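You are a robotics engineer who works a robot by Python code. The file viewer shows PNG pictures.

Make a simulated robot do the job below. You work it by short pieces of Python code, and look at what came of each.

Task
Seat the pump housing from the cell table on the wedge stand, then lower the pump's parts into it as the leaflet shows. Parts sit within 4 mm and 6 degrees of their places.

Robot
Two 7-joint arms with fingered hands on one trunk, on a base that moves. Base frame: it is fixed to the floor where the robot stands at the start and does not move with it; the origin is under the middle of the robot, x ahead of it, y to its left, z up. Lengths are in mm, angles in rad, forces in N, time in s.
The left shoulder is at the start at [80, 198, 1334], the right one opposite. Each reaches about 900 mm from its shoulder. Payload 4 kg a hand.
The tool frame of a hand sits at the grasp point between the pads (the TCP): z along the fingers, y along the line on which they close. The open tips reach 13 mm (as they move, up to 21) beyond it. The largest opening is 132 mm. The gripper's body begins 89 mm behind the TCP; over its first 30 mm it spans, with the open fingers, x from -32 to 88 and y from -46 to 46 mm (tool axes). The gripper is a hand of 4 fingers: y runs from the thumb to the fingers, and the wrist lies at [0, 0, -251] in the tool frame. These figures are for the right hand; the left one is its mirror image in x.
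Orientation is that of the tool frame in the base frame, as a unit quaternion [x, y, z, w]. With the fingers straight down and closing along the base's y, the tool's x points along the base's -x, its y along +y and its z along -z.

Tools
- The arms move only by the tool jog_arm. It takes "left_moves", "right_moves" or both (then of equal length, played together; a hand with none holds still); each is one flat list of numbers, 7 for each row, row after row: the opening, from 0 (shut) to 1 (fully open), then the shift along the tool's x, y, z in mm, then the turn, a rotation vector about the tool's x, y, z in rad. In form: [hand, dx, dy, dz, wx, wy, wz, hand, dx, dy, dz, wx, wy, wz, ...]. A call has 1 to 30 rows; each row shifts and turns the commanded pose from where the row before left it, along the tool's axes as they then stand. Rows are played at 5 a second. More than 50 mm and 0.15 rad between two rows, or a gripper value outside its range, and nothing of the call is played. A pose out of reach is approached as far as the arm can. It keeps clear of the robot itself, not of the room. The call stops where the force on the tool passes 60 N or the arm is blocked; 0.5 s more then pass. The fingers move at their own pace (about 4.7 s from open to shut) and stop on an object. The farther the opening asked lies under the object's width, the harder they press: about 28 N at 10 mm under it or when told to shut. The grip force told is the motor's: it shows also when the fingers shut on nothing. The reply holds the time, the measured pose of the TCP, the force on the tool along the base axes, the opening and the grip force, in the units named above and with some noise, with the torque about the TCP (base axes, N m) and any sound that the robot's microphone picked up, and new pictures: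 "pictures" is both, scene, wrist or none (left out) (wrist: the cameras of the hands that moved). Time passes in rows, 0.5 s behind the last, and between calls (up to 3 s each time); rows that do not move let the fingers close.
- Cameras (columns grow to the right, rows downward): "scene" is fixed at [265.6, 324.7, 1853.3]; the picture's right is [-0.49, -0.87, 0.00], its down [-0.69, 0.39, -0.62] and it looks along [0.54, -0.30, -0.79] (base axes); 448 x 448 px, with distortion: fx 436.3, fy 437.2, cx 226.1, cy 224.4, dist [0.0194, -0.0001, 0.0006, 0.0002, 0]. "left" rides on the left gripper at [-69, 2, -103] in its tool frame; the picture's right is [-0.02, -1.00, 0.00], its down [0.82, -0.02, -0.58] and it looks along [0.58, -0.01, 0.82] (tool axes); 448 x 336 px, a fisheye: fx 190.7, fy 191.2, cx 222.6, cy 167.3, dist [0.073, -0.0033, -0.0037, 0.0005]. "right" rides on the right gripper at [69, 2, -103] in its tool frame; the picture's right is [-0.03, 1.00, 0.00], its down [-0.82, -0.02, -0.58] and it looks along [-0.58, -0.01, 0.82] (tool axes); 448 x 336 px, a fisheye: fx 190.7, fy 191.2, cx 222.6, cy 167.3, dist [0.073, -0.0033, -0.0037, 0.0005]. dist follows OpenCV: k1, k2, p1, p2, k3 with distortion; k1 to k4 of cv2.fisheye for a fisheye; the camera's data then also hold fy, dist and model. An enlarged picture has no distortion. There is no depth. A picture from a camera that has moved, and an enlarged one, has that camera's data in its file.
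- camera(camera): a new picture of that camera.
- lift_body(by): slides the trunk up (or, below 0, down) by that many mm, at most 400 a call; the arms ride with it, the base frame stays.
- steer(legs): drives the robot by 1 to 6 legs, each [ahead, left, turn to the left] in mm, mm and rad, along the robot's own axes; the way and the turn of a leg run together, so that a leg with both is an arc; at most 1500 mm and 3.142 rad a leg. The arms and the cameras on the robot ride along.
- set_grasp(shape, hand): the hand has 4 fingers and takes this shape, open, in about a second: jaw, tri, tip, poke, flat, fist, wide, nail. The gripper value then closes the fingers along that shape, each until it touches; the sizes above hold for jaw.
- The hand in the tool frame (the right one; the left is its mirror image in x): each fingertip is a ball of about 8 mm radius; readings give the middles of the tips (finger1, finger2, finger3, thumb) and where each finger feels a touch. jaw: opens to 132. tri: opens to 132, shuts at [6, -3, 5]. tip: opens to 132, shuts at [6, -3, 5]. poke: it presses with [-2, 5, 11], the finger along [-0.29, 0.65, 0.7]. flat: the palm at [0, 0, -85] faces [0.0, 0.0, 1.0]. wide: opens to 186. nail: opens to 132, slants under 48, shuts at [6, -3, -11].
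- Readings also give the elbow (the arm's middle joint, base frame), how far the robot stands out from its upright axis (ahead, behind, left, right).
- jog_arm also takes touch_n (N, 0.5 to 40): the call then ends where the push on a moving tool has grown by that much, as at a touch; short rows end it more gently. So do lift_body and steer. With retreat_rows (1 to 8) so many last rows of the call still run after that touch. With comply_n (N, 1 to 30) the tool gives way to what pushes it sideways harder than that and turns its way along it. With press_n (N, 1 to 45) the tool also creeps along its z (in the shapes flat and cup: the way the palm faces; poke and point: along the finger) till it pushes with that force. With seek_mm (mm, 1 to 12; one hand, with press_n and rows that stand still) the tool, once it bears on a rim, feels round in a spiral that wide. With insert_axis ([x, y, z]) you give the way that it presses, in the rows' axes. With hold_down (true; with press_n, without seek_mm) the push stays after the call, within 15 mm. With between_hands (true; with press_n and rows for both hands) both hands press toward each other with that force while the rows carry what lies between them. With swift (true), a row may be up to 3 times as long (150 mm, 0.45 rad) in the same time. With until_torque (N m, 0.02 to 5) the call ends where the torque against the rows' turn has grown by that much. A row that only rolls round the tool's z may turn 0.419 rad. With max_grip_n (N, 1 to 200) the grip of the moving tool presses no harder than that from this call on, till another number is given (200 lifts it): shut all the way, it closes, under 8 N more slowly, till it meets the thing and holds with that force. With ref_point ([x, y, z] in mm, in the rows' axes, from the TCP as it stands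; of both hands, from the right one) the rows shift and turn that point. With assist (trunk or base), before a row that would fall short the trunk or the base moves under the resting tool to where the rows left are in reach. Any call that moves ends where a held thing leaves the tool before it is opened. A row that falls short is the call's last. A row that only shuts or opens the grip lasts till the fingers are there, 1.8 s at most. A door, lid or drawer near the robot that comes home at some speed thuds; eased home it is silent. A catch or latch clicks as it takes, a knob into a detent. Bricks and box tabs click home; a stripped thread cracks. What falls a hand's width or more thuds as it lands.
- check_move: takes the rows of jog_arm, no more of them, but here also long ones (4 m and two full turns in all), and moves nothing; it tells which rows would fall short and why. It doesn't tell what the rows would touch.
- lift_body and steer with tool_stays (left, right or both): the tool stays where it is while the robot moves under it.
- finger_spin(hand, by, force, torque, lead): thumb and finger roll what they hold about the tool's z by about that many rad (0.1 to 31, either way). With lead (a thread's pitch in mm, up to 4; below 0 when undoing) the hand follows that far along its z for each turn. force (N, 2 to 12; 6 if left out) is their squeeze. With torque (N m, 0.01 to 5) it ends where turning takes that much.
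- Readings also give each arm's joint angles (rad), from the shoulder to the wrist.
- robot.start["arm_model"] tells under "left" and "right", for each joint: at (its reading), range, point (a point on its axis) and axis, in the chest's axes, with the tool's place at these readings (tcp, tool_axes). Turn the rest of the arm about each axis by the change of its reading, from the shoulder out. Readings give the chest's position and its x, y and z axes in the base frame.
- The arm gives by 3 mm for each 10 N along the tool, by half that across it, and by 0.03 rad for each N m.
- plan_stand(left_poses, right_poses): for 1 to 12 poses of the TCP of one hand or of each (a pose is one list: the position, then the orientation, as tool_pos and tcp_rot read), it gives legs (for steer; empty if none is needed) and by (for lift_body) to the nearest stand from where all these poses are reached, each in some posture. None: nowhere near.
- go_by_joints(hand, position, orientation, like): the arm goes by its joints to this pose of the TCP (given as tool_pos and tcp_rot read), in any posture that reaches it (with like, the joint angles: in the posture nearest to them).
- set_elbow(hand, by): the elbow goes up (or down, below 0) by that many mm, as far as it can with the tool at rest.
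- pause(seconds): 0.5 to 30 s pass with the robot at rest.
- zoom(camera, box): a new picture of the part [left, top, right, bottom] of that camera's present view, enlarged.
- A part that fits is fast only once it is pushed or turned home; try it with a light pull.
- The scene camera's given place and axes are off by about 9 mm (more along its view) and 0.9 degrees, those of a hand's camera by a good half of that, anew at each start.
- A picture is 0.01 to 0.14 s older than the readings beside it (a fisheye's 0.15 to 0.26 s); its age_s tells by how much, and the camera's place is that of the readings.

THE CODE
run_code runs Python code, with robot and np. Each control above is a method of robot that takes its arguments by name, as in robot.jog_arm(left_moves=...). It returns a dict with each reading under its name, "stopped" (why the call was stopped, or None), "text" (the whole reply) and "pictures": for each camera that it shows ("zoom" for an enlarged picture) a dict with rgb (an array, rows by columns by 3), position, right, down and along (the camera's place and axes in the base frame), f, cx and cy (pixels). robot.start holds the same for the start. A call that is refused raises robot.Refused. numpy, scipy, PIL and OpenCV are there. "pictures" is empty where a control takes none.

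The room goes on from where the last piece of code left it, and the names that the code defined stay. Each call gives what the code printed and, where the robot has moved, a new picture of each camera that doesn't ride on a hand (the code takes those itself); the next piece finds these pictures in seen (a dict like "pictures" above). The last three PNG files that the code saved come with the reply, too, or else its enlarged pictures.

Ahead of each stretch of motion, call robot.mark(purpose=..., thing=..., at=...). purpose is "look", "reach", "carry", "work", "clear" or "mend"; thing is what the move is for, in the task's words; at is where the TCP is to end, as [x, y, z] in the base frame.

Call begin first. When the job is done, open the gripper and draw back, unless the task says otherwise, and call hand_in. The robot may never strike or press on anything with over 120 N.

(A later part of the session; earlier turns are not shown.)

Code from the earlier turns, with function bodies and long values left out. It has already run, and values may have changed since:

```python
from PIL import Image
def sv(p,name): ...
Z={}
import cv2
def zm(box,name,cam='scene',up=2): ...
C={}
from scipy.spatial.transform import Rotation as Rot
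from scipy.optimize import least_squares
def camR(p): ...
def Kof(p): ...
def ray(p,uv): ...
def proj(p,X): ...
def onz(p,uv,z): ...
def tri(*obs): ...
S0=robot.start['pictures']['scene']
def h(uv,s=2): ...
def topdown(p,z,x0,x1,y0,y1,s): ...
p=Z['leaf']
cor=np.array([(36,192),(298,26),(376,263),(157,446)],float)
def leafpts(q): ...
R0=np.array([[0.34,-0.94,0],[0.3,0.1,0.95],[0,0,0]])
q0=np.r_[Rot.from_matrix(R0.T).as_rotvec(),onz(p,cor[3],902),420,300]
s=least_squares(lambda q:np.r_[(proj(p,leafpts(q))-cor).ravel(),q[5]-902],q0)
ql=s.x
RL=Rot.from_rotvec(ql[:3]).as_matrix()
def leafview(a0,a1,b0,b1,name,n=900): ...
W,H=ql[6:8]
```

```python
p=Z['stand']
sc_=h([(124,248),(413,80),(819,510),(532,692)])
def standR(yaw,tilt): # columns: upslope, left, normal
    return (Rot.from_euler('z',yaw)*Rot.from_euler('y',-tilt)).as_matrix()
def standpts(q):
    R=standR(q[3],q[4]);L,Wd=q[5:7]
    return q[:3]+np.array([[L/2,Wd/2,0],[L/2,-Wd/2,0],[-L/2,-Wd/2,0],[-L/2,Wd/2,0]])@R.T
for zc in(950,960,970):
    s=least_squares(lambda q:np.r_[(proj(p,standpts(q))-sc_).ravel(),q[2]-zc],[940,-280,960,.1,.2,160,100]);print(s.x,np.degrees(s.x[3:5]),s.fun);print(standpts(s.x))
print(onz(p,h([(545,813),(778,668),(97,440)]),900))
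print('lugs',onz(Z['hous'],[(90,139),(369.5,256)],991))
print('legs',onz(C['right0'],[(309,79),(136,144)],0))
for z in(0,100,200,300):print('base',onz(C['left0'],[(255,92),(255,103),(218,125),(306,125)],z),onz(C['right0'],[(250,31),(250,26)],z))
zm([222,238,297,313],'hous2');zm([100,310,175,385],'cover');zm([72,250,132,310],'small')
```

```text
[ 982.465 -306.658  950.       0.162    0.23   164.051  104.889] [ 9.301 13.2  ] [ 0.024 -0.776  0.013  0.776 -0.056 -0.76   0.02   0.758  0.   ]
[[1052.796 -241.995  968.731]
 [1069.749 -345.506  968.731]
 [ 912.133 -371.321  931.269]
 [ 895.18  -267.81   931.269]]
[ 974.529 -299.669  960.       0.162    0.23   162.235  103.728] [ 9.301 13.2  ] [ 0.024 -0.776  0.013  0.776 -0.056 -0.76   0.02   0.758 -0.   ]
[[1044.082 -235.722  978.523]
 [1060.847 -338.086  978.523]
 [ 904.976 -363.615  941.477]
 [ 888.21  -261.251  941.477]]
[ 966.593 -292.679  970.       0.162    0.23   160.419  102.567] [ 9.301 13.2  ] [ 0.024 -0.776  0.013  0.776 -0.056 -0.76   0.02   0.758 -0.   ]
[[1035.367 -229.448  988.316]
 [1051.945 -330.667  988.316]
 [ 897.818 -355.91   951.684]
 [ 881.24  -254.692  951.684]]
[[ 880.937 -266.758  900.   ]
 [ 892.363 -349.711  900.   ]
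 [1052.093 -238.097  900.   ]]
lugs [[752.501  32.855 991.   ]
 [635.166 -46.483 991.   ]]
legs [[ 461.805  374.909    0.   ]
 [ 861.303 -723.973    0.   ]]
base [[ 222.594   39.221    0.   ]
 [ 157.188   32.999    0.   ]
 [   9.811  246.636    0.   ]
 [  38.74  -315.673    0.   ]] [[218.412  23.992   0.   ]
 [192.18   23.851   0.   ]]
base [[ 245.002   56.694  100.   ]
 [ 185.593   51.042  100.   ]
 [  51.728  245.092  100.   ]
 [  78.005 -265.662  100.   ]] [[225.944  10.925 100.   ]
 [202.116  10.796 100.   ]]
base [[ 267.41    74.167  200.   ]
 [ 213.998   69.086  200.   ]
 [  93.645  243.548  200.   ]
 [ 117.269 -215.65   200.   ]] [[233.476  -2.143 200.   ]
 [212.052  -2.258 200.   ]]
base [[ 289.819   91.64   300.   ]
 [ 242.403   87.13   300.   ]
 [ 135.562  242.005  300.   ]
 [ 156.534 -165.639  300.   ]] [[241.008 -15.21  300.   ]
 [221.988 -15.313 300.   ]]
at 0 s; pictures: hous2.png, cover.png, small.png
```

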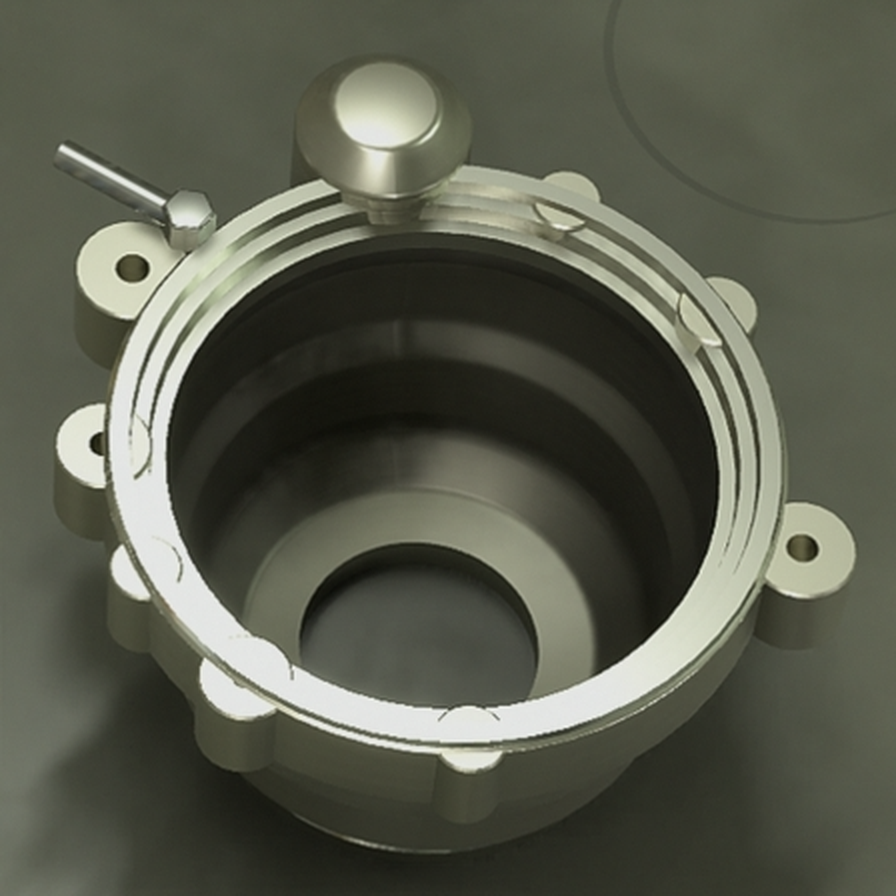

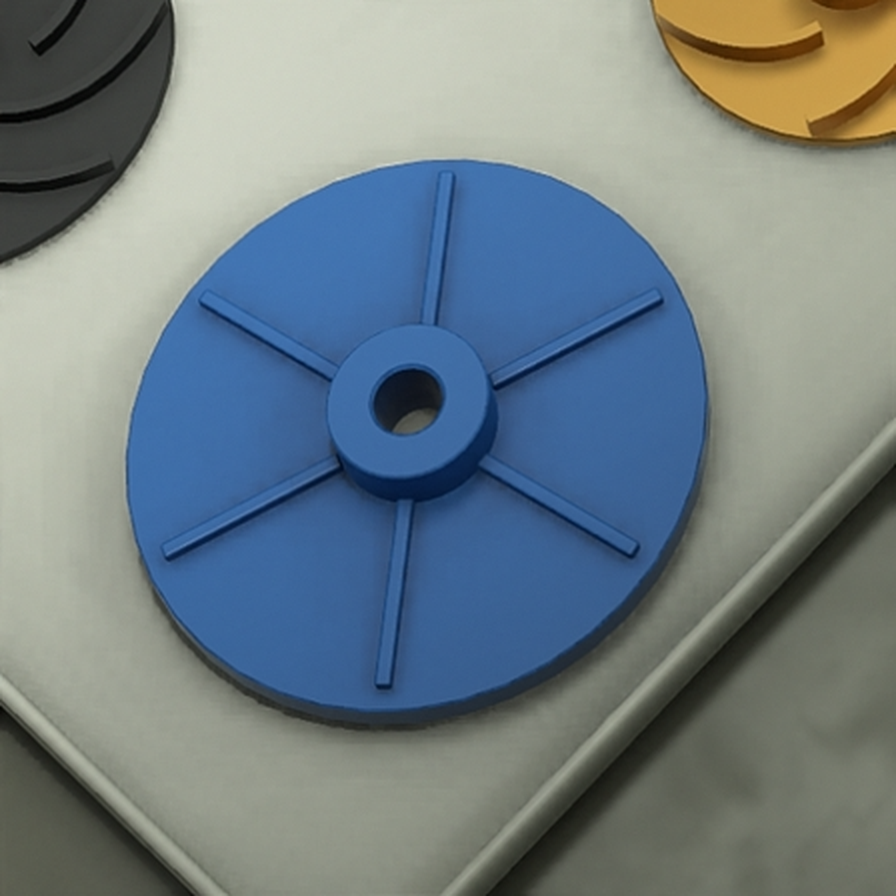

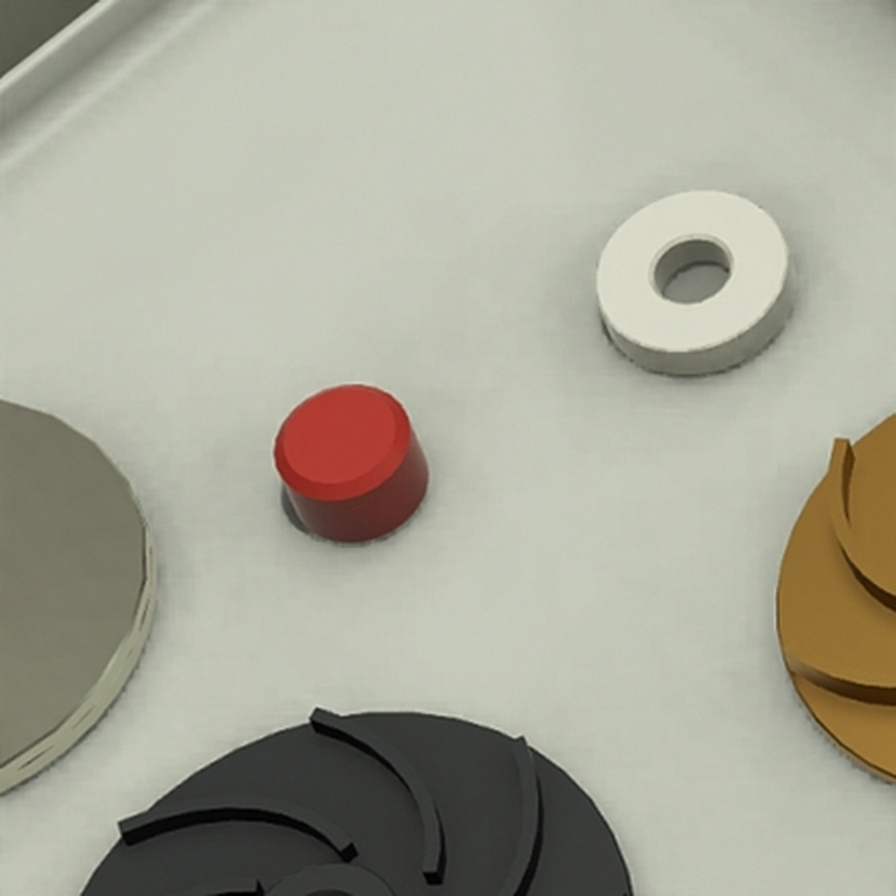

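```python
def basis(n):
    n=np.array(n,float)/np.linalg.norm(n);a=np.cross([0,1,0],n);a/=np.linalg.norm(a);return a,np.cross(n,a),n
def onplane(p,uv,c,n):
    d=np.atleast_2d(ray(p,uv));o=np.array(p['position']);return o+d*(((np.array(c)-o)@n)/(d@n))[:,None]
def coax(p,circs,z0,n=(0,0,1),c0=None,same=()):
    # circs: list of point lists; first circle lies at height z0; returns centre, (h,r) each
    n=np.array(n,float)
    c0=onz(p,np.mean(circs[0],0),z0)
    def f(q):
        out=[]
        for i,pts in enumerate(circs):
            c=np.r_[q[:2],z0]+n*q[2+2*i];out+=list(np.linalg.norm(onplane(p,pts,c,n)-c,axis=1)-q[3+2*i])
        return np.r_[out,q[2]*10,[10*(q[3+2*a]-q[3+2*b]) for a,b in same]]
    s=least_squares(f,np.r_[c0[:2],np.tile([0,20],len(circs))]);return s.x[:2],s.x[2:].reshape(-1,2),np.abs(s.fun).max()
print('cover',coax(Z['cover'],[h([(450,159),(707,390),(127,465),(380,711),(210,272),(620,618)]),h([(380,727),(560,678),(270,703)]),h([(415,323),(489,395),(328,408),(402,478)]),h([(400,500),(497,420),(460,485)]),h([(410,365),(444,398),(371,402),(405,435)])],910,same=[(0,1),(2,3)]))
print('imp2',coax(Z['imp'],[h([(630,350),(818,510),(441,530),(625,687),(760,635),(500,640)]),h([(625,693),(700,675)]),h([(625,430),(680,480),(566,483),(622,531)]),h([(628,566),(684,520),(575,530)]),h([(622,450),(655,480),(589,481),(621,509)])],905,same=[(0,1),(2,3)]))
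print('imp1',coax(Z['imp'],[h([(290,165),(468,310),(100,340),(270,483),(410,430),(150,440)]),h([(276,236),(330,282),(219,287),(272,332)]),h([(282,368),(339,322),(229,333)]),h([(276,255),(307,282),(242,285),(273,312)])],905,same=[(1,2)]))
print('dif',coax(Z['shaft'],[h([(680,571),(864,740),(393,830),(500,630),(800,615)]),h([(622,691),(678,740),(553,752),(610,803)]),h([(620,830),(690,770),(570,800)]),h([(618,713),(651,742),(580,749),(612,778)])],905,same=[(1,2)]))
print('washer',coax(Z['small'],[h([(685,374),(603,320),(785,315),(750,355)]),h([(705,190),(790,262),(597,282),(682,351)]),h([(697,237),(731,266),(654,275),(690,303)])],902,same=[(0,1)]))
print('cap',coax(Z['small'],[h([(353,541),(428,478),(305,521),(400,525)]),h([(353,384),(411,434),(275,452),(332,500)])],902,same=[(0,1)]))
print('shaft',coax(Z['shaft'],[h([(255,660),(130,615),(400,610),(470,520)]),h([(330,319),(474,440),(94,520),(245,641),(400,585)]),h([(282,502),(314,476),(262,493),(303,495)]),h([(160,288),(195,256),(132,268),(182,280)]),h([(150,216),(169,232),(126,238),(144,252)])],902,same=[(0,1),(2,3)]))
print('hous',coax(Z['hous2'],[h([(470,165),(784,460),(108,450),(445,742),(690,250),(210,240)]),h([(440,232),(720,470),(166,465),(430,707)]),h([(415,542),(538,655),(300,640),(500,575),(335,572)]),h([(415,489),(595,640),(244,620),(540,535)]),h([(420,852),(300,822),(540,826)])],996))
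```

```text
cover (array([707.896, 311.604]), array([[ 0.   , 54.446],
       [-6.998, 54.446],
       [13.13 , 14.996],
       [ 1.931, 14.994],
       [13.288,  6.81 ]]), np.float64(0.8946703263523474))
imp2 (array([760.928, 198.211]), array([[  0.   ,  40.134],
       [ -2.765,  40.134],
       [ 15.366,  12.01 ],
       [ -0.242,  12.009],
       [948.3  , 511.224]]), np.float64(1.2743144564501492))
imp1 (array([841.373, 244.644]), array([[ 0.   , 40.143],
       [15.863, 12.121],
       [ 0.468, 12.125],
       [15.972,  7.098]]), np.float64(0.7977874428196259))
dif (array([828.076, 366.211]), array([[ 0.   , 45.668],
       [12.768, 12.065],
       [ 1.2  , 12.064],
       [13.199,  6.947]]), np.float64(0.47453148519150545))
washer (array([921.67 , 271.347]), array([[ 0.   , 16.281],
       [ 6.759, 16.278],
       [ 6.817,  6.555]]), np.float64(0.38251234264793865))
cap (array([913.612, 334.16 ]), array([[ 0.   , 11.057],
       [13.504, 11.059]]), np.float64(0.16289643374339313))
shaft (array([924.736, 405.93 ]), array([[  0.001,  37.943],
       [  7.39 ,  37.938],
       [-38.445,  28.512],
       [ 49.611,  28.512],
       [100.034,   4.046]]), np.float64(5.381998104962456))
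hous (array([685.818,   1.269]), array([[   0.002,   64.8  ],
       [  -8.059,   53.329],
       [ 857.291,  530.269],
       [ 857.299,  530.274],
       [-405.89 ,  130.563]]), np.float64(8.859367954867452))
at 0 s; pictures: none, as the robot has not moved
```

```python
def coax(p,circs,z0,init,n=(0,0,1),same=(),fixh=()):
    n=np.array(n,float); c0=onz(p,np.mean(circs[0],0),z0)
    def f(q):
        out=[]
        for i,pts in enumerate(circs):
            c=np.r_[q[:2],z0]+n*q[2+2*i];out+=list((np.linalg.norm(onplane(p,pts,c,n)-c,axis=1)-q[3+2*i])*1000/np.linalg.norm(c-p['position']))
        return np.r_[out,q[2]*10,[10*(q[3+2*a]-q[3+2*b]) for a,b in same],[10*(q[2+2*a]-init[a][0]) for a in fixh]]
    s=least_squares(f,np.r_[c0[:2],np.ravel(init)]);return s.x[:2],s.x[2:].reshape(-1,2),np.abs(s.fun).max()
print('shaft',coax(Z['shaft'],[h([(330,319),(474,440),(94,520),(245,641),(400,585)]),h([(255,660),(130,615),(400,610),(470,520)]),h([(282,502),(314,476),(262,493),(303,495)]),h([(160,288),(195,256),(132,268),(182,280)]),h([(150,216),(169,232),(126,238),(144,252)])],909,[(0,38),(-7,38),(0,6),(80,6),(92,4)],same=[(0,1),(2,3)]))
print('hous',coax(Z['hous2'],[h([(470,165),(784,460),(108,450),(445,742),(690,250),(210,240)]),h([(440,232),(720,470),(166,465),(600,275)]),h([(415,542),(538,655),(300,640),(500,575),(335,572)]),h([(415,489),(595,640),(244,620),(540,535)]),h([(420,852),(300,822),(540,826)])],996,[(0,65),(-10,54),(-85,25),(-85,38),(-96,45)],fixh=[4]))
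# boss
qs=np.array([974.529,-299.669,960,0.1623,0.2304]);Rs=standR(*qs[3:5]);ns=Rs[:,2]
for pts in ([(462,277),(554,352),(402,330),(490,406),(530,298),(425,380)],[(380,352),(475,441),(559,370),(410,410),(535,420)]):
    for hh in (0,5,10,15):
        c=qs[:3]+ns*hh;P=(onplane(Z['stand'],h(pts),c,ns)-c)@Rs
        s=least_squares(lambda q:np.linalg.norm(P[:,:2]-q[:2],axis=1)-q[2],[0,0,20]);print(hh,s.x,np.abs(s.fun).max())
AM=robot.start['arm_model']
def fk(hand,q,full=False):
    m=AM[hand];R=np.eye(3);t=np.zeros(3);pts=[]
    for i in range(7):
        pnt=np.array(m['point'][i]);ax=np.array(m['axis'][i]);ax=ax/np.linalg.norm(ax)
        pts.append(R@pnt+t)
        Ri=cv2.Rodrigues(ax*(q[i]-m['at'][i]))[0]
        t=R@(pnt-Ri@pnt)+t;R=R@Ri
    T=R@np.array(m['tcp'])+t;Rt=R@np.array(m['tool_axes']).T
    return (T,Rt,np.array(pts)) if full else (T,Rt)
print(fk('left',robot.start['left_joint angles'],True))
```

```text
shaft (array([925.052, 405.666]), array([[ 0.   , 38.006],
       [-7.204, 38.013],
       [-0.529,  5.726],
       [82.184,  5.729],
       [92.665,  4.038]]), np.float64(0.9094455860374465))
hous (array([686.54 ,   1.838]), array([[ -0.001,  64.743],
       [ -7.742,  53.391],
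       [-80.506,  24.259],
       [-78.554,  35.897],
       [-95.999,  39.441]]), np.float64(1.64661094367422))
0 [ 7.646 -9.78  20.697] 0.6947806502255993
5 [ 5.725 -6.102 20.594] 0.6913288610716393
10 [ 3.805 -2.423 20.491] 0.6878771952471894
15 [ 1.884  1.256 20.388] 0.6844254297563026
0 [ 3.623 -2.652 23.876] 0.7478754109001109
5 [ 1.723  0.992 23.758] 0.7441598121384843
10 [-0.178  4.635 23.639] 0.7404443959693481
15 [-2.078  8.278 23.521] 0.7367288265989487
(array([ 396.796,  227.225, -345.907]), array([[-1.   , -0.001,  0.001],
       [-0.001,  1.   ,  0.001],
       [-0.001,  0.001, -1.   ]]), array([[  78.5  ,  197.3  ,  100.3  ],
       [  78.6  ,  197.3  ,    0.2  ],
       [ -41.324,  186.159, -116.771],
       [ 108.753,  200.205, -199.004],
       [ 211.758,  209.739, -187.477],
       [ 396.517,  227.004,  -94.607],
       [ 396.583,  227.11 , -164.607]]))
at 0 s; pictures: none, as the robot has not moved
```

```python
zm([195,70,325,200],'b1','left');zm([270,40,400,170],'b2','right');zm([180,0,330,110],'b3','right')
U=np.array([np.cos(np.radians(19.8)),np.sin(np.radians(19.8)),0]);V=np.array([-U[1],U[0],0])
for uv in[(321,85),(220,117),(124,157)]:
    for uu in(545,560):
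        P=onplane(C['right0'],uv,U*uu,U)[0];print(uu,P,P@V)
```

```text
545 [454.28  347.101 210.241] 172.69892489490852
560 [461.905 370.206 166.535] 191.85475466262588
545 [ 629.77  -140.339  195.46 ] -345.3694192093187
560 [ 646.101 -141.418  151.02 ] -351.91605124721275
545 [ 835.558 -711.937  207.021] -952.8829868455742
560 [ 862.098 -741.374  163.155] -989.5696466351353
at 0 s; pictures: b1.png, b2.png, b3.png
```

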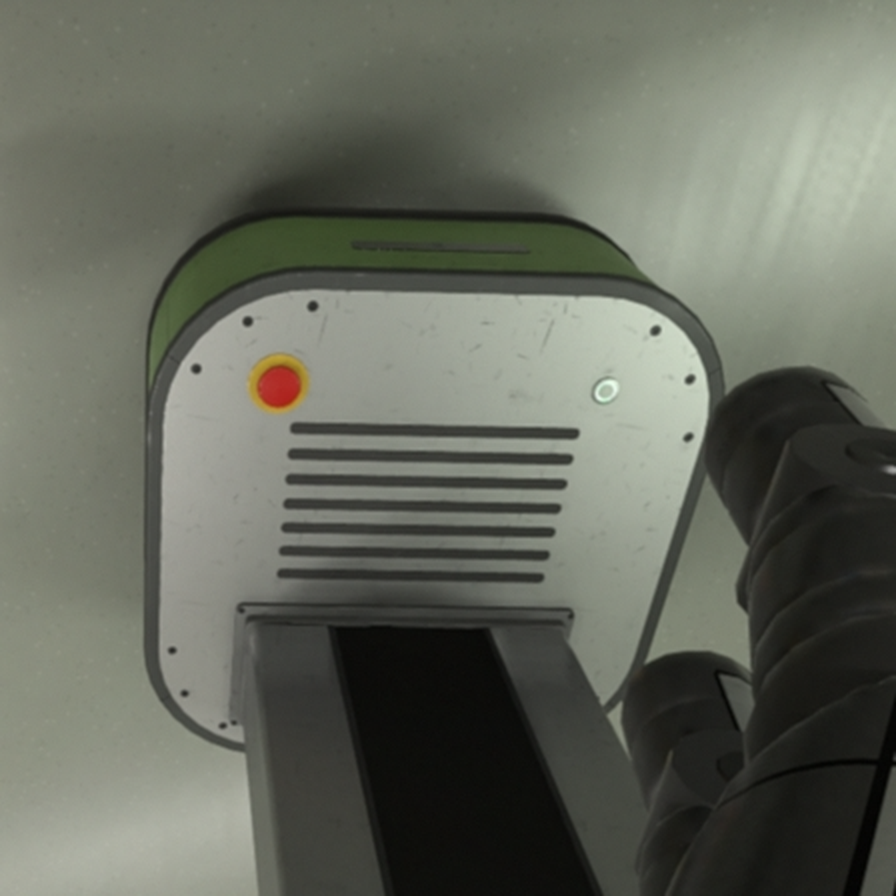

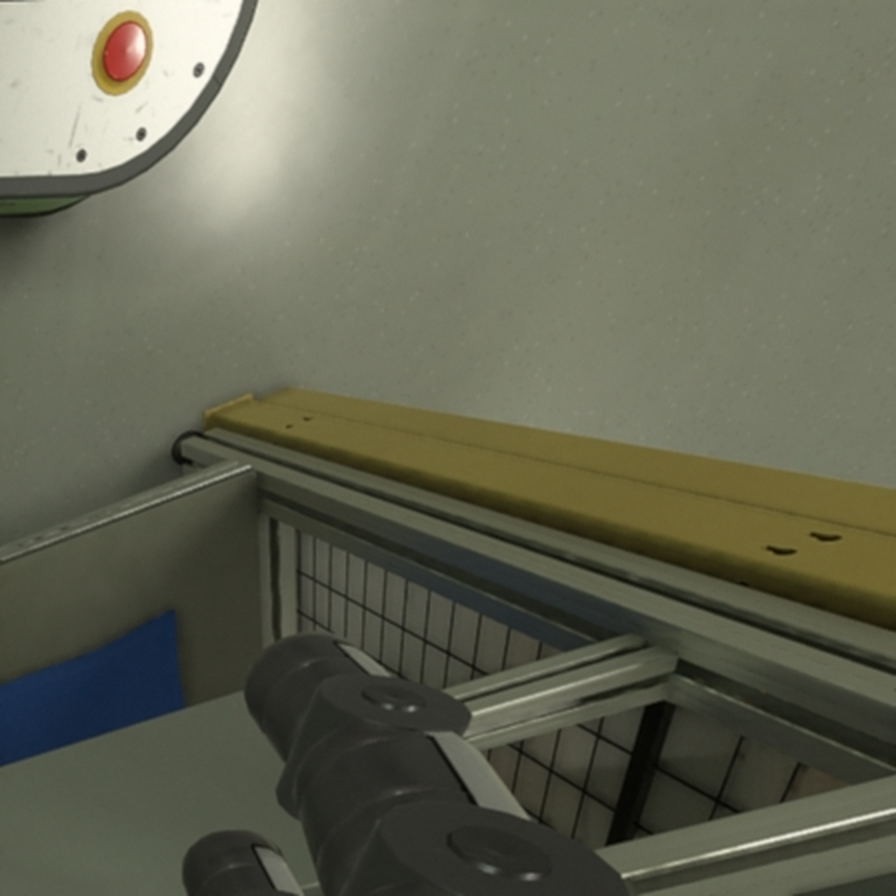

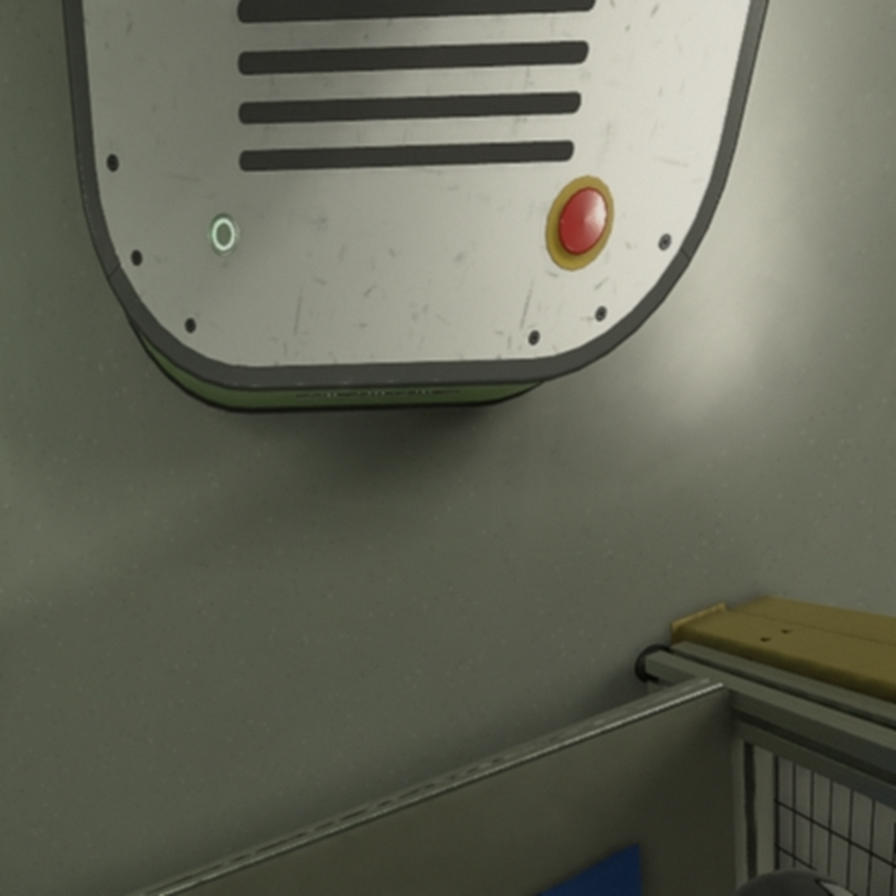

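```python
print(tri((Z['b1'],h((606,390))),(Z['b3'],h((223,234)))))
print(tri((Z['b1'],h((312,306))),(Z['b3'],h((533,337)))))
zb=tri((Z['b1'],h((606,390))),(Z['b3'],h((223,234))))[0][2]
print(onz(Z['b3'],h([(380,386),(520,380),(600,358),(650,315),(690,255),(730,170)]),zb))
print(onz(Z['b1'],h([(400,269),(300,267),(230,286),(180,335),(152,400),(146,500)]),zb))
print(onz(Z['b1'],h([(400,208),(270,211),(200,240),(160,295)]),25))
print('foot',onz(Z['b3'],h([(657,666),(672,625),(725,605)]),0)@np.c_[U,V])
hc=np.array([686.5,1.8])
for n,uv in dict(L=(132,268),R=(802,548),m1=(103,444),s1=(146,568),m2=(246,678),s2=(470,738),s3=(716,311),s4=(567,202),lever=(190,222)).items():
    P=onz(Z['hous2'],h(uv),991)[:2]-hc;print(n,np.hypot(*P),np.degrees(np.arctan2(P[1],P[0]))%360)
def ik(hand,T,R,q0):
    lo,hi=np.array(AM[hand]['range']).T
    def f(q):
        t,r=fk(hand,q);return np.r_[t-T,300*cv2.Rodrigues(r@R.T)[0].ravel(),0.05*(q-q0)]
    s=least_squares(f,np.clip(q0,lo+.011,hi-.011),bounds=(lo+.01,hi-.01),max_nfev=60);return s.x,np.linalg.norm(s.fun[:6])
parts0=dict(shaft=(925,406,980),washer=(922,271,915),imp1=(841,245,920),dif=(828,366,920),imp2=(761,198,920),cover=(708,312,922),cap=(914,334,915))
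for hd in(0,-10,-20,-30,20):
    a=np.radians(hd-19.8);ext=(225-110)*abs(np.cos(a))+(230-110)*abs(np.sin(a))+110
    u=548-25-ext
    for vs in(-60,-100,-140):
        off=Rot.from_euler('z',np.radians(hd)).apply([80,198,0]);v=vs-off@V
        B=U*u+V*v;sh=B+off+[0,0,1300]
        d={n:int(np.linalg.norm(np.array(P)+[0,0,251]-sh)) for n,P in parts0.items()}
        shr=B+Rot.from_euler('z',np.radians(hd)).apply([80,-198,0])+[0,0,1300]
        print(hd,vs,B[:2].round(),d,[int(np.linalg.norm(qs[:3]+ns*(251+k)-sh)) for k in(40,200)],'R',int(np.linalg.norm(qs[:3]+ns*(251+80)-shr)),int(np.linalg.norm(np.r_[hc,976+251]-shr)))
```

```text
(array([ 130.098, -125.568,  195.859]), [2.314663597796632, 2.314663597796595])
(array([195.883, 120.95 , 206.246]), [1.3836002037035429, 1.383600203703619])
[[220.55    2.775 195.859]
 [219.755 118.487 195.859]
 [207.671 181.62  195.859]
 [182.634 215.714 195.859]
 [148.9   237.717 195.859]
 [104.114 254.302 195.859]]
[[223.823  54.433 195.859]
 [223.365 131.053 195.859]
 [207.725 183.81  195.859]
 [168.618 221.39  195.859]
 [114.41  242.897 195.859]
 [ 24.144 247.013 195.859]]
[[229.871  28.189  25.   ]
 [224.432 142.964  25.   ]
 [198.158 204.061  25.   ]
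 [148.408 239.21   25.   ]]
foot [[567.663 197.921]
 [529.526 217.926]
 [530.64  276.178]]
L 73.15201782609061 25.208983827880694
R 70.27578371524324 223.36480513320706
m1 65.55909141129591 58.9386160288138
s1 62.87404624808498 84.45382636723014
m2 62.57614852017034 111.97593472534668
s2 61.37051098120769 152.60340127309013
s3 63.80172540970684 271.25851334281697
s4 64.2631731746034 305.5901891503973
lever 71.74288249891391 12.622494052692534
0 -60 [ 323. -117.] {'shaft': 618, 'washer': 568, 'imp1': 485, 'dif': 527, 'imp2': 398, 'cover': 403, 'cap': 585} [642, 623] R 497 431
0 -100 [ 336. -154.] {'shaft': 628, 'washer': 570, 'imp1': 487, 'dif': 538, 'imp2': 399, 'cover': 416, 'cap': 591} [609, 589] R 485 451
0 -140 [ 350. -192.] {'shaft': 640, 'washer': 574, 'imp1': 492, 'dif': 552, 'imp2': 403, 'cover': 432, 'cap': 599} [576, 556] R 476 474
-10 -60 [304. -95.] {'shaft': 604, 'washer': 554, 'imp1': 470, 'dif': 513, 'imp2': 384, 'cover': 389, 'cap': 571} [634, 616] R 552 461
-10 -100 [ 317. -132.] {'shaft': 614, 'washer': 555, 'imp1': 473, 'dif': 524, 'imp2': 385, 'cover': 403, 'cap': 577} [600, 582] R 539 478
-10 -140 [ 331. -170.] {'shaft': 626, 'washer': 560, 'imp1': 478, 'dif': 538, 'imp2': 390, 'cover': 420, 'cap': 585} [568, 548] R 529 497
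-20 -60 [288. -67.] {'shaft': 590, 'washer': 540, 'imp1': 456, 'dif': 500, 'imp2': 370, 'cover': 376, 'cap': 557} [627, 609] R 605 488
-20 -100 [ 301. -105.] {'shaft': 600, 'washer': 541, 'imp1': 459, 'dif': 511, 'imp2': 371, 'cover': 390, 'cap': 563} [593, 574] R 591 500
-20 -140 [ 315. -143.] {'shaft': 612, 'washer': 546, 'imp1': 464, 'dif': 525, 'imp2': 376, 'cover': 407, 'cap': 572} [559, 540] R 579 515
-30 -60 [275. -35.] {'shaft': 576, 'washer': 526, 'imp1': 443, 'dif': 487, 'imp2': 357, 'cover': 364, 'cap': 543} [620, 603] R 657 511
-30 -100 [289. -73.] {'shaft': 586, 'washer': 528, 'imp1': 445, 'dif': 498, 'imp2': 358, 'cover': 378, 'cap': 550} [585, 568] R 641 519
-30 -140 [ 303. -111.] {'shaft': 599, 'washer': 533, 'imp1': 451, 'dif': 513, 'imp2': 363, 'cover': 396, 'cap': 559} [552, 533] R 627 530
20 -60 [ 367. -142.] {'shaft': 647, 'washer': 597, 'imp1': 513, 'dif': 555, 'imp2': 426, 'cover': 430, 'cap': 614} [658, 638] R 390 357
20 -100 [ 381. -180.] {'shaft': 656, 'washer': 599, 'imp1': 515, 'dif': 565, 'imp2': 427, 'cover': 442, 'cap': 619} [626, 605] R 377 384
20 -140 [ 395. -217.] {'shaft': 668, 'washer': 603, 'imp1': 520, 'dif': 578, 'imp2': 431, 'cover': 457, 'cap': 627} [595, 573] R 368 412
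at 0 s; pictures: none, as the robot has not moved
```

```python
rs=[robot.camera(camera='left') for i in range(6)]
print(rs[0].keys());print(rs[0]['text'])
for r in rs: print(r['pictures']['left']['position'],r['pictures']['left']['along'],r.get('left_tool_pos'))
def toolR(camhead,n=(0,0,1)):
    # left hand: z = -n, camera (-x) toward heading camhead (deg)
    n=np.array(n,float);n/=np.linalg.norm(n);a=np.radians(camhead)
    x=-np.array([np.cos(a),np.sin(a),0]);z=np.array([0,0,-1.]);R=np.c_[x,np.cross(z,x),z]
    ax=np.cross([0,0,1],n);s=np.linalg.norm(ax)
    return R if s<1e-9 else Rot.from_rotvec(ax/s*np.arctan2(s,n[2])).as_matrix()@R
B=np.array([316,-152,1334.]);Rb=Rot.from_euler('z',-10,degrees=True).as_matrix()
q=np.array(robot.start['left_joint angles']);q[6]-=np.pi
def tst(n,P,R):
    global q
    q,e=ik('left',Rb.T@(np.array(P)-B),Rb.T@R,q);pts=fk('left',q,True)[2]@Rb.T+B;print(n,q,round(e,1),pts[3].round())
tst('preh',[686,2,1090],toolR(177));tst('h',[686,2,980],toolR(177));tst('hup',[760,-100,1100],toolR(200))
tst('hs up',qs[:3]+ns*140,toolR(256,ns));tst('hs',qs[:3]+ns*80,toolR(256,ns))
for n,P in parts0.items():
    tst(n,P,toolR(240));tst('  up',qs[:3]+ns*170,toolR(229,ns));tst('  in',qs[:3]+ns*50,toolR(229,ns))
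poses=[list(P)+list(Rot.from_matrix(toolR(240)).as_quat()) for P in parts0.values()]+[list(qs[:3]+ns*50)+list(Rot.from_matrix(toolR(229,ns)).as_quat())]
print(robot.plan_stand(left_poses=[[float(x) for x in p_] for p_ in poses])['text'])
```

```text
dict_keys(['stopped', 'text', 'taken', 'pictures'])
taken
[ 467.   229.8 1090.7] [-0.578 -0.015 -0.816] None
[ 467.   229.8 1090.7] [-0.578 -0.015 -0.816] None
[ 467.   229.8 1090.7] [-0.578 -0.015 -0.816] None
[ 467.   229.8 1090.7] [-0.578 -0.015 -0.816] None
[ 467.   229.8 1090.7] [-0.578 -0.015 -0.816] None
[ 467.   229.8 1090.7] [-0.578 -0.015 -0.816] None
preh [ 0.071 -1.142  1.648  1.709  1.287 -2.852 -0.233] 68.0 [ 388.   33. 1135.]
h [ 0.071 -1.059  1.598  1.497  1.215 -2.774 -0.305] 0.0 [ 399.   32. 1126.]
hup [-0.195 -0.589  1.648  1.151  1.288 -2.852  0.436] 71.2 [ 494.    3. 1144.]
hs up [-0.467  0.735  0.837  0.43   0.687 -2.326  1.197] 0.0 [ 652. -139. 1246.]
hs [-0.451  0.714  0.723  0.452  0.575 -2.138  1.081] 0.0 [ 656. -136. 1221.]
shaft [ 0.823  1.07   0.347  0.166  0.624 -1.928 -0.548] 0.0 [ 682.  221. 1264.]
  up [-0.476  0.764  0.856  0.443  0.764 -2.441  0.804] 0.0 [ 652. -142. 1257.]
  in [-0.442  0.723  0.646  0.458  0.524 -2.044  0.559] 0.0 [ 659. -135. 1210.]
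washer [ 0.63   0.46   0.718  0.553  0.746 -2.15  -0.233] 0.0 [ 646.  136. 1153.]
  up [-0.476  0.788  0.721  0.611  0.849 -2.556  0.882] 0.0 [ 658. -146. 1242.]
  in [-0.442  0.735  0.578  0.543  0.547 -2.085  0.577] 0.0 [ 660. -136. 1202.]
imp1 [ 0.657 -0.049  1.235  0.612  0.814 -2.261 -0.191] 0.0 [ 571.  103. 1137.]
  up [-0.476  0.775  0.782  0.538  0.811 -2.505  0.847] 0.0 [ 655. -144. 1248.]
  in [-0.442  0.726  0.627  0.484  0.531 -2.056  0.564] 0.0 [ 659. -135. 1208.]
dif [ 0.875  0.274  0.992  0.468  0.749 -2.156 -0.474] 0.0 [ 593.  168. 1157.]
  up [-0.476  0.769  0.818  0.493  0.788 -2.474  0.826] 0.0 [ 654. -143. 1253.]
  in [-0.442  0.722  0.655  0.447  0.521 -2.038  0.556] 0.0 [ 658. -135. 1212.]
imp2 [ 0.644 -0.432  1.247  1.131  1.013 -2.538  0.02 ] 0.0 [ 496.   63. 1093.]
  up [-0.476  0.779  0.76   0.565  0.824 -2.523  0.859] 0.0 [ 656. -145. 1246.]
  in [-0.442  0.743  0.542  0.583  0.558 -2.104  0.586] 0.0 [ 660. -136. 1198.]
cover [ 0.965 -0.271  1.106  1.139  1.065 -2.602 -0.249] 0.0 [ 501.  102. 1087.]
  up [-0.476  0.759  0.938  0.323  0.71  -2.362  0.755] 0.0 [ 649. -139. 1270.]
  in [-0.442  0.717  0.716  0.362  0.498 -1.995  0.538] 0.0 [ 657. -134. 1220.]
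cap [ 0.735  0.612  0.631  0.409  0.677 -2.03  -0.406] 0.0 [ 654.  171. 1177.]
  up [-0.476  0.761  0.887  0.401  0.744 -2.412  0.786] 0.0 [ 651. -141. 1262.]
  in [-0.442  0.717  0.711  0.37   0.501 -2.     0.539] 0.0 [ 658. -134. 1220.]
legs: None
by: None
at 0 s; pictures: scene
```

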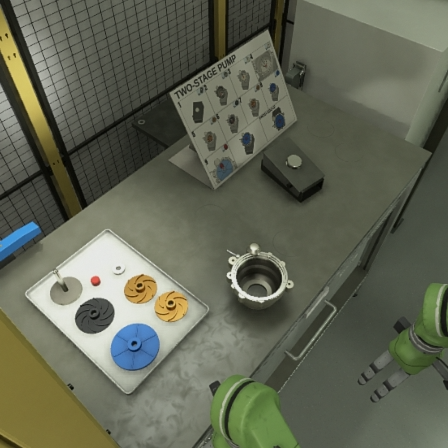

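```python
ex=np.array([np.cos(np.radians(200)),np.sin(np.radians(200))]);ey=np.array([-ex[1],ex[0]])
for z in(1000,1010,1020,1030,1040):
    P=onz(Z['hous2'],h((386,104)),z)[:2]-hc;print(z,P@ex,P@ey,np.hypot(*P),'leaflet y',(P@ey)*np.cos(.23)-(z-996)*np.sin(.23))
print('leaflet',(303-446)*.386,(462-342)*.386)
for r in(300,350,400,450,500,550,580,600,620):
    ok=[]
    for dz in range(-560,-40,20):
        q_,e=ik('left',np.array([78.6+r,197.3,dz]),toolR(200),np.array([0,0,1,.6,.8,-2.3,0]))
        if e<.5: ok.append(dz)
    print(r,min(ok),max(ok))
```

```text
1000 -55.8539895391941 51.80327735961061 76.17905022144309 leaflet y 49.527200222054866
1010 -51.85853296649835 45.95320935378431 69.2892841018734 leaflet y 41.55141036093381
1020 -47.863076393802686 40.1031413479581 62.44306228760165 leaflet y 33.575620499812835
1030 -43.86761982110703 34.2530733421319 55.65645606891126 leaflet y 25.59983063869187
1040 -39.87216324841139 28.403005336305636 48.95426553674535 leaflet y 17.624040777570844
leaflet -55.198 46.32
300 -560 -360
350 -560 -340
400 -560 -320
450 -560 -260
500 -560 -200
550 -560 -160
580 -520 -100
600 -480 -60
620 -420 -80
at 0 s; pictures: none, as the robot has not moved
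```

```python
last=robot.start;LOG=[last]
def upd(r):
    global last
    last={**last,**{k:v for k,v in r.items()}};LOG.append(r);return r
def pose(hand,r=None):
    r=r or last;return np.array(r[hand+'_tool_pos'],float),Rot.from_quat(r[hand+'_tcp_rot']).as_matrix()
def zm(box,name,cam='scene',up=2,save=True):
    p=dict(robot.zoom(camera=cam,box=[int(b) for b in box])['pictures']['zoom']);p['cam']=cam;p['rd']=last;Z[name]=p
    if save:
        im=Image.fromarray(np.asarray(p['rgb']).astype(np.uint8));im.resize((im.width*up,im.height*up),Image.LANCZOS).save(name+'.png')
    return p
def pic(cam,name,save=True):
    p=dict(robot.camera(camera=cam)['pictures'][cam]);p['cam']=cam;p['rd']=last;Z[name]=p
    if save:
        im=Image.fromarray(p['rgb']);im.resize((im.width*2,im.height*2),Image.LANCZOS).save(name+'.png')
    return p
zm([345,340,420,415],'rtips0',save=False)
robot.mark(purpose='reach',thing='pump housing',at=[686,2,976])
upd(robot.set_grasp(shape='wide',hand='right'))
upd(robot.set_grasp(shape='tri',hand='left'))
upd(robot.lift_body(by=70))
r=upd(robot.steer(legs=[[322.5,-124.6,-0.1745]]));print(r['text'])
pic('left','L1');pic('right','R1');
```

```text
t: 6.2
left_tool_pos: [736.9, 2.8, 1056.8]
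left_tcp_rot: [0.089, 0.996, 0.001, 0.0]
left_contact_force: [-0.2, -0.3, -0.3]
left_wrist_torque: [0.0, 0.01, -0.02]
left_gripper_width: 131.8
left_grip_force: 0.0
left_shape: tri
left_fingertips: [[-18.4, 73.7, 5.1], [18.5, 74.2, 5.0], [17.8, -73.7, 4.7], [-17.7, -74.1, 4.7]]
left_joint angles: [0.093, -0.808, 1.677, 1.164, 1.201, -2.759, 2.679]
left_elbow: [448.5, 28.1, 1205.2]
right_tool_pos: [647.8, -334.4, 1056.0]
right_tcp_rot: [0.09, 0.996, 0.0, -0.002]
right_contact_force: [0.0, -0.7, 0.2]
right_wrist_torque: [0.0, 0.01, 0.03]
right_gripper_width: 183.5
right_grip_force: 0.0
right_shape: wide
right_fingertips: [[18.6, 100.8, -11.5], [-17.6, 101.2, -11.5], [-18.0, -100.4, -11.6], [17.9, -99.9, -13.9]]
right_joint angles: [-0.26, -0.876, 1.635, 1.3, 1.848, 2.859, 0.538]
right_elbow: [361.7, -357.3, 1195.8]
trunk travel left (down, up): [-811.0, 29.0]
robot x, y, heading: [304.7, -148.7, -0.178]
stands out: [495.0, 275.0, 310.0, 298.0]
chest position: [306.3, -151.9, 1401.0]
chest axes: [[0.9843, -0.1762, -0.002], [0.1762, 0.9843, 0.0003], [0.0019, -0.0007, 1.0]]
at 6 s; pictures: scene, L1.png, R1.png
```

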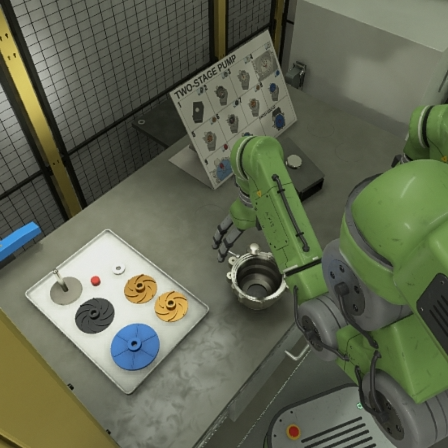

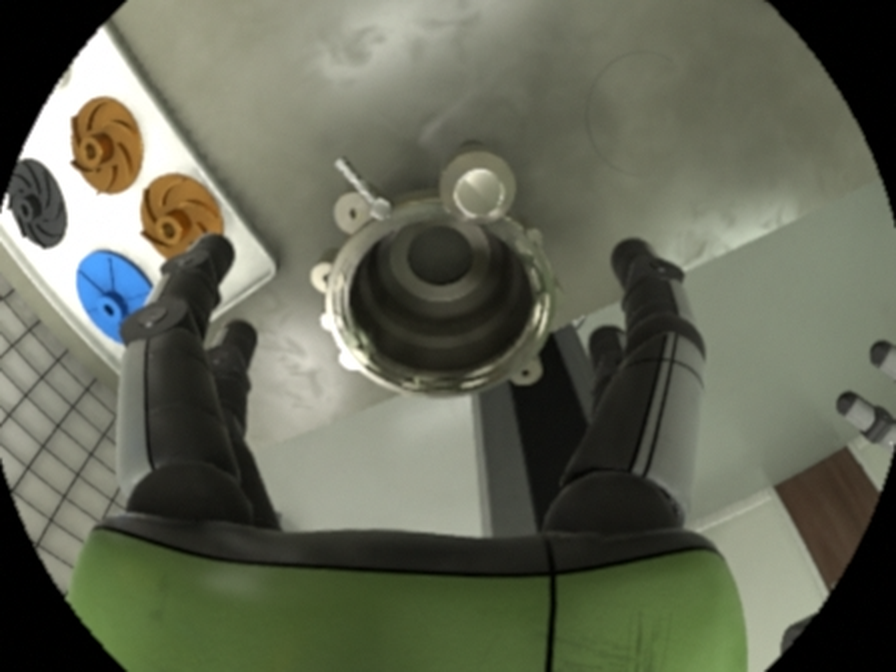

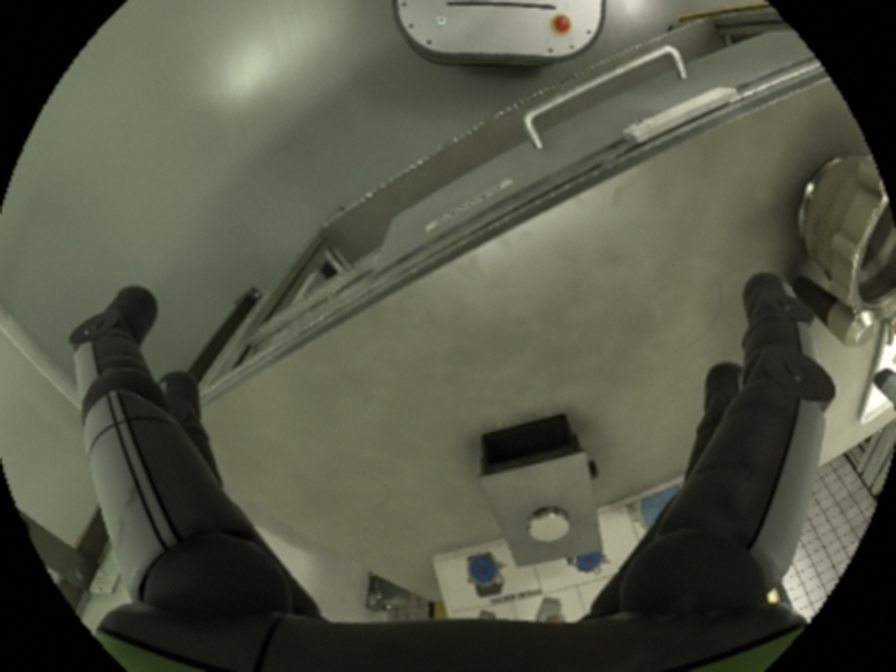

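```python
zm([145,60,295,210],'L1h','left');zm([225,195,320,290],'R1s','right');zm([0,30,150,180],'L1t','left');
zm([70,105,150,185],'L1fa','left',save=False);zm([280,105,360,185],'L1fb','left',save=False);zm([380,70,448,190],'R1h','right',save=False);zm([195,205,270,280],'S1f',save=False);zm([225,268,262,302],'R1leaf','right',save=False);
```

```text
at 6 s; pictures: L1h.png, R1s.png, L1t.png
```

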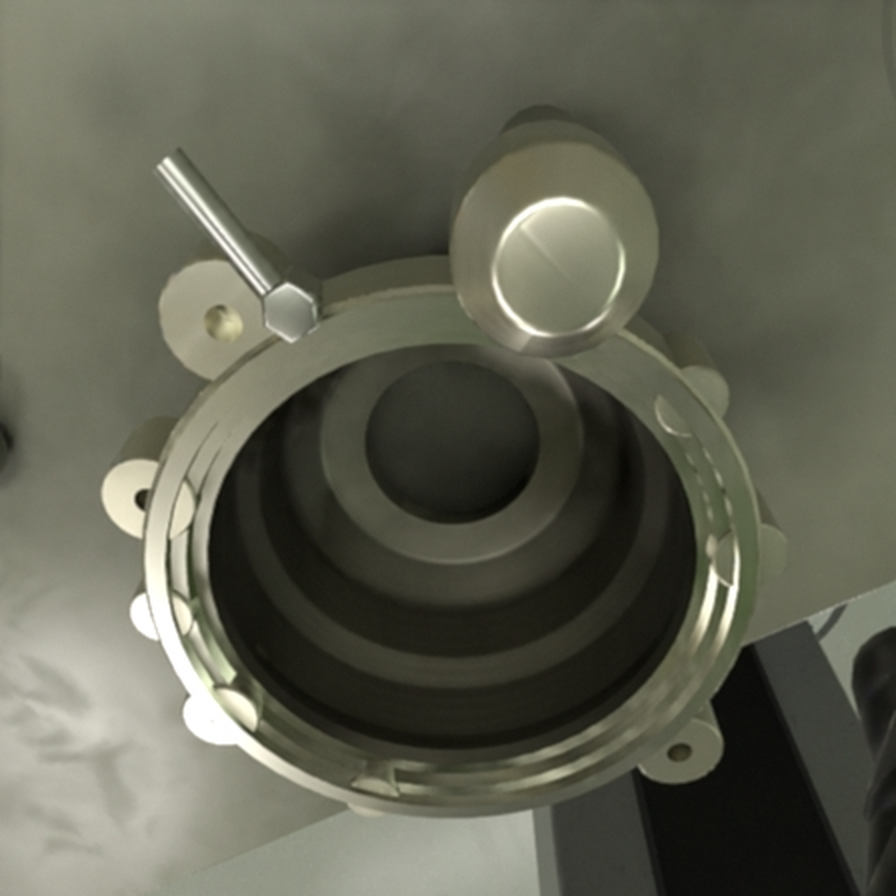

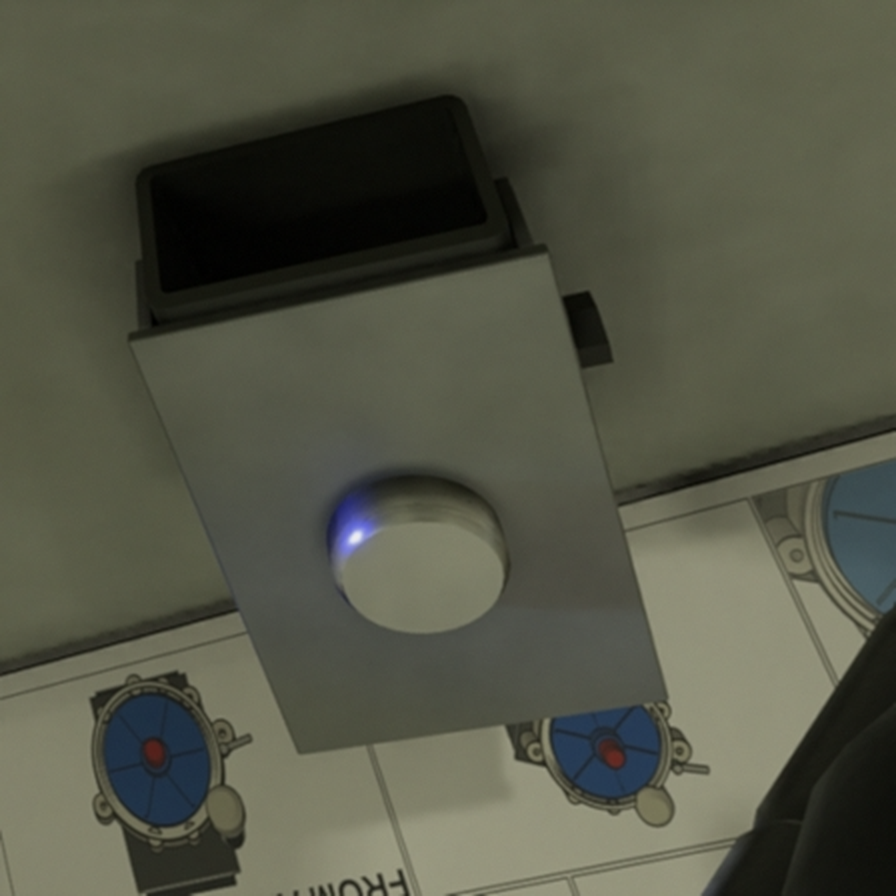

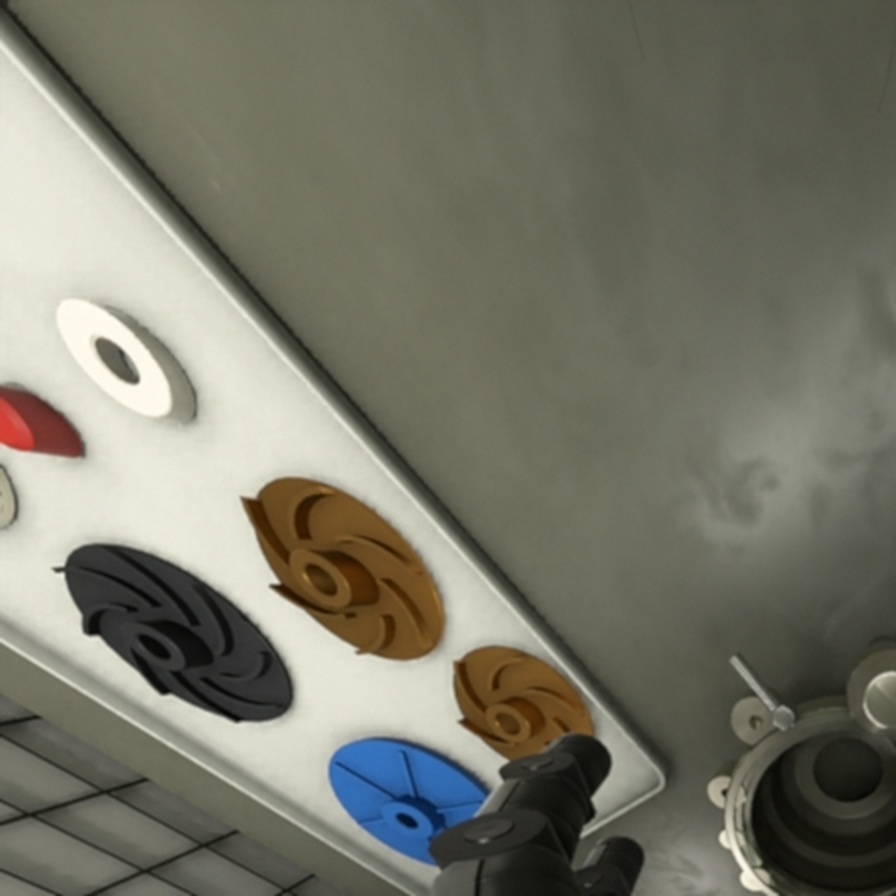

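```python
for k,p in Z.items():
    if 'cam' not in p:
        p=Z[k]=dict(p);p['rd']=robot.start
        p['cam']='scene' if p['position'][2]>1800 else ('left' if p['position'][1]>0 else 'right')
Z['S0']=dict(S0,cam='scene',rd=robot.start);Z['L0']=dict(C['left0'],cam='left',rd=robot.start);Z['R0']=dict(C['right0'],cam='right',rd=robot.start)
for k in('L0','L1','R0','R1'):
    p=Z[k];T,R=pose(p['cam'],p['rd']);print(k,R.T@(p['position']-T),(R.T@camR(p)).T.ravel().round(4).tolist())
def tips(hand,r=None):
    r=r or last;T,R=pose(hand,r);return T+np.array(r[hand+'_fingertips'])@R.T
def draw(p,name,pts=(),curves=(),s=2,gain=1):
    im=cv2.resize(np.clip(np.asarray(p['rgb'])*float(gain),0,255).astype(np.uint8),None,fx=s,fy=s,interpolation=cv2.INTER_CUBIC)
    for X in pts:
        u=(proj(p,X)+.5)*s-.5
        if np.abs(u).max()<5000: cv2.drawMarker(im,(int(round(u[0])),int(round(u[1]))),(255,0,255),cv2.MARKER_CROSS,12,1)
    for cvv in curves:
        u=(proj(p,cvv)+.5)*s-.5
        for a in u:
            if np.abs(a).max()<5000: cv2.circle(im,(int(round(a[0]*8)),int(round(a[1]*8))),8,(255,0,0),-1,cv2.LINE_AA,3)
    if name: Image.fromarray(im).save(name+'.png')
    return im
def circ(c,n,r,k=48):
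    a,b,n=basis(n);t=np.linspace(0,2*np.pi,k,endpoint=False);return np.array(c)+r*(np.outer(np.cos(t),a)+np.outer(np.sin(t),b))
def ball(p,c,r=8):
    d=c-p['position'];D=np.linalg.norm(d);return circ(c-d/D*r*r/D,d,r*np.sqrt(1-r*r/D/D),24)
zm([30,130,120,220],'R1fa','right',save=False);zm([330,125,420,215],'R1fb','right',save=False)
ims=[draw(Z[k],None,curves=[ball(Z[k],t) for t in tips(hd,Z[k]['rd'])],gain=1.5) for k,hd in(('L1fa','left'),('L1fb','left'),('R1fa','right'),('R1fb','right'),('rtips0','right'),('S1f','left'))]
for i in range(3):Image.fromarray(np.hstack(ims[2*i:2*i+2])).save(f'f{i}.png')
```

```text
L0 [ -67.6    2.9 -103.5] [-0.0254, -0.9997, 0.0002, 0.8154, -0.0208, -0.5785, 0.5784, -0.0145, 0.8157]
L1 [ -70.079    0.844 -103.111] [-0.0251, -0.9997, -0.0019, 0.8156, -0.0196, -0.5782, 0.578, -0.0161, 0.816]
R0 [  69.2      1.809 -104.397] [-0.0259, 0.9997, 0.0025, -0.8169, -0.0197, -0.5765, -0.5763, -0.0169, 0.8172]
R1 [  70.22    -0.153 -102.721] [-0.0238, 0.9997, -0.0008, -0.8155, -0.0199, -0.5783, -0.5782, -0.0132, 0.8158]
at 6 s; pictures: f0.png, f1.png, f2.png
```

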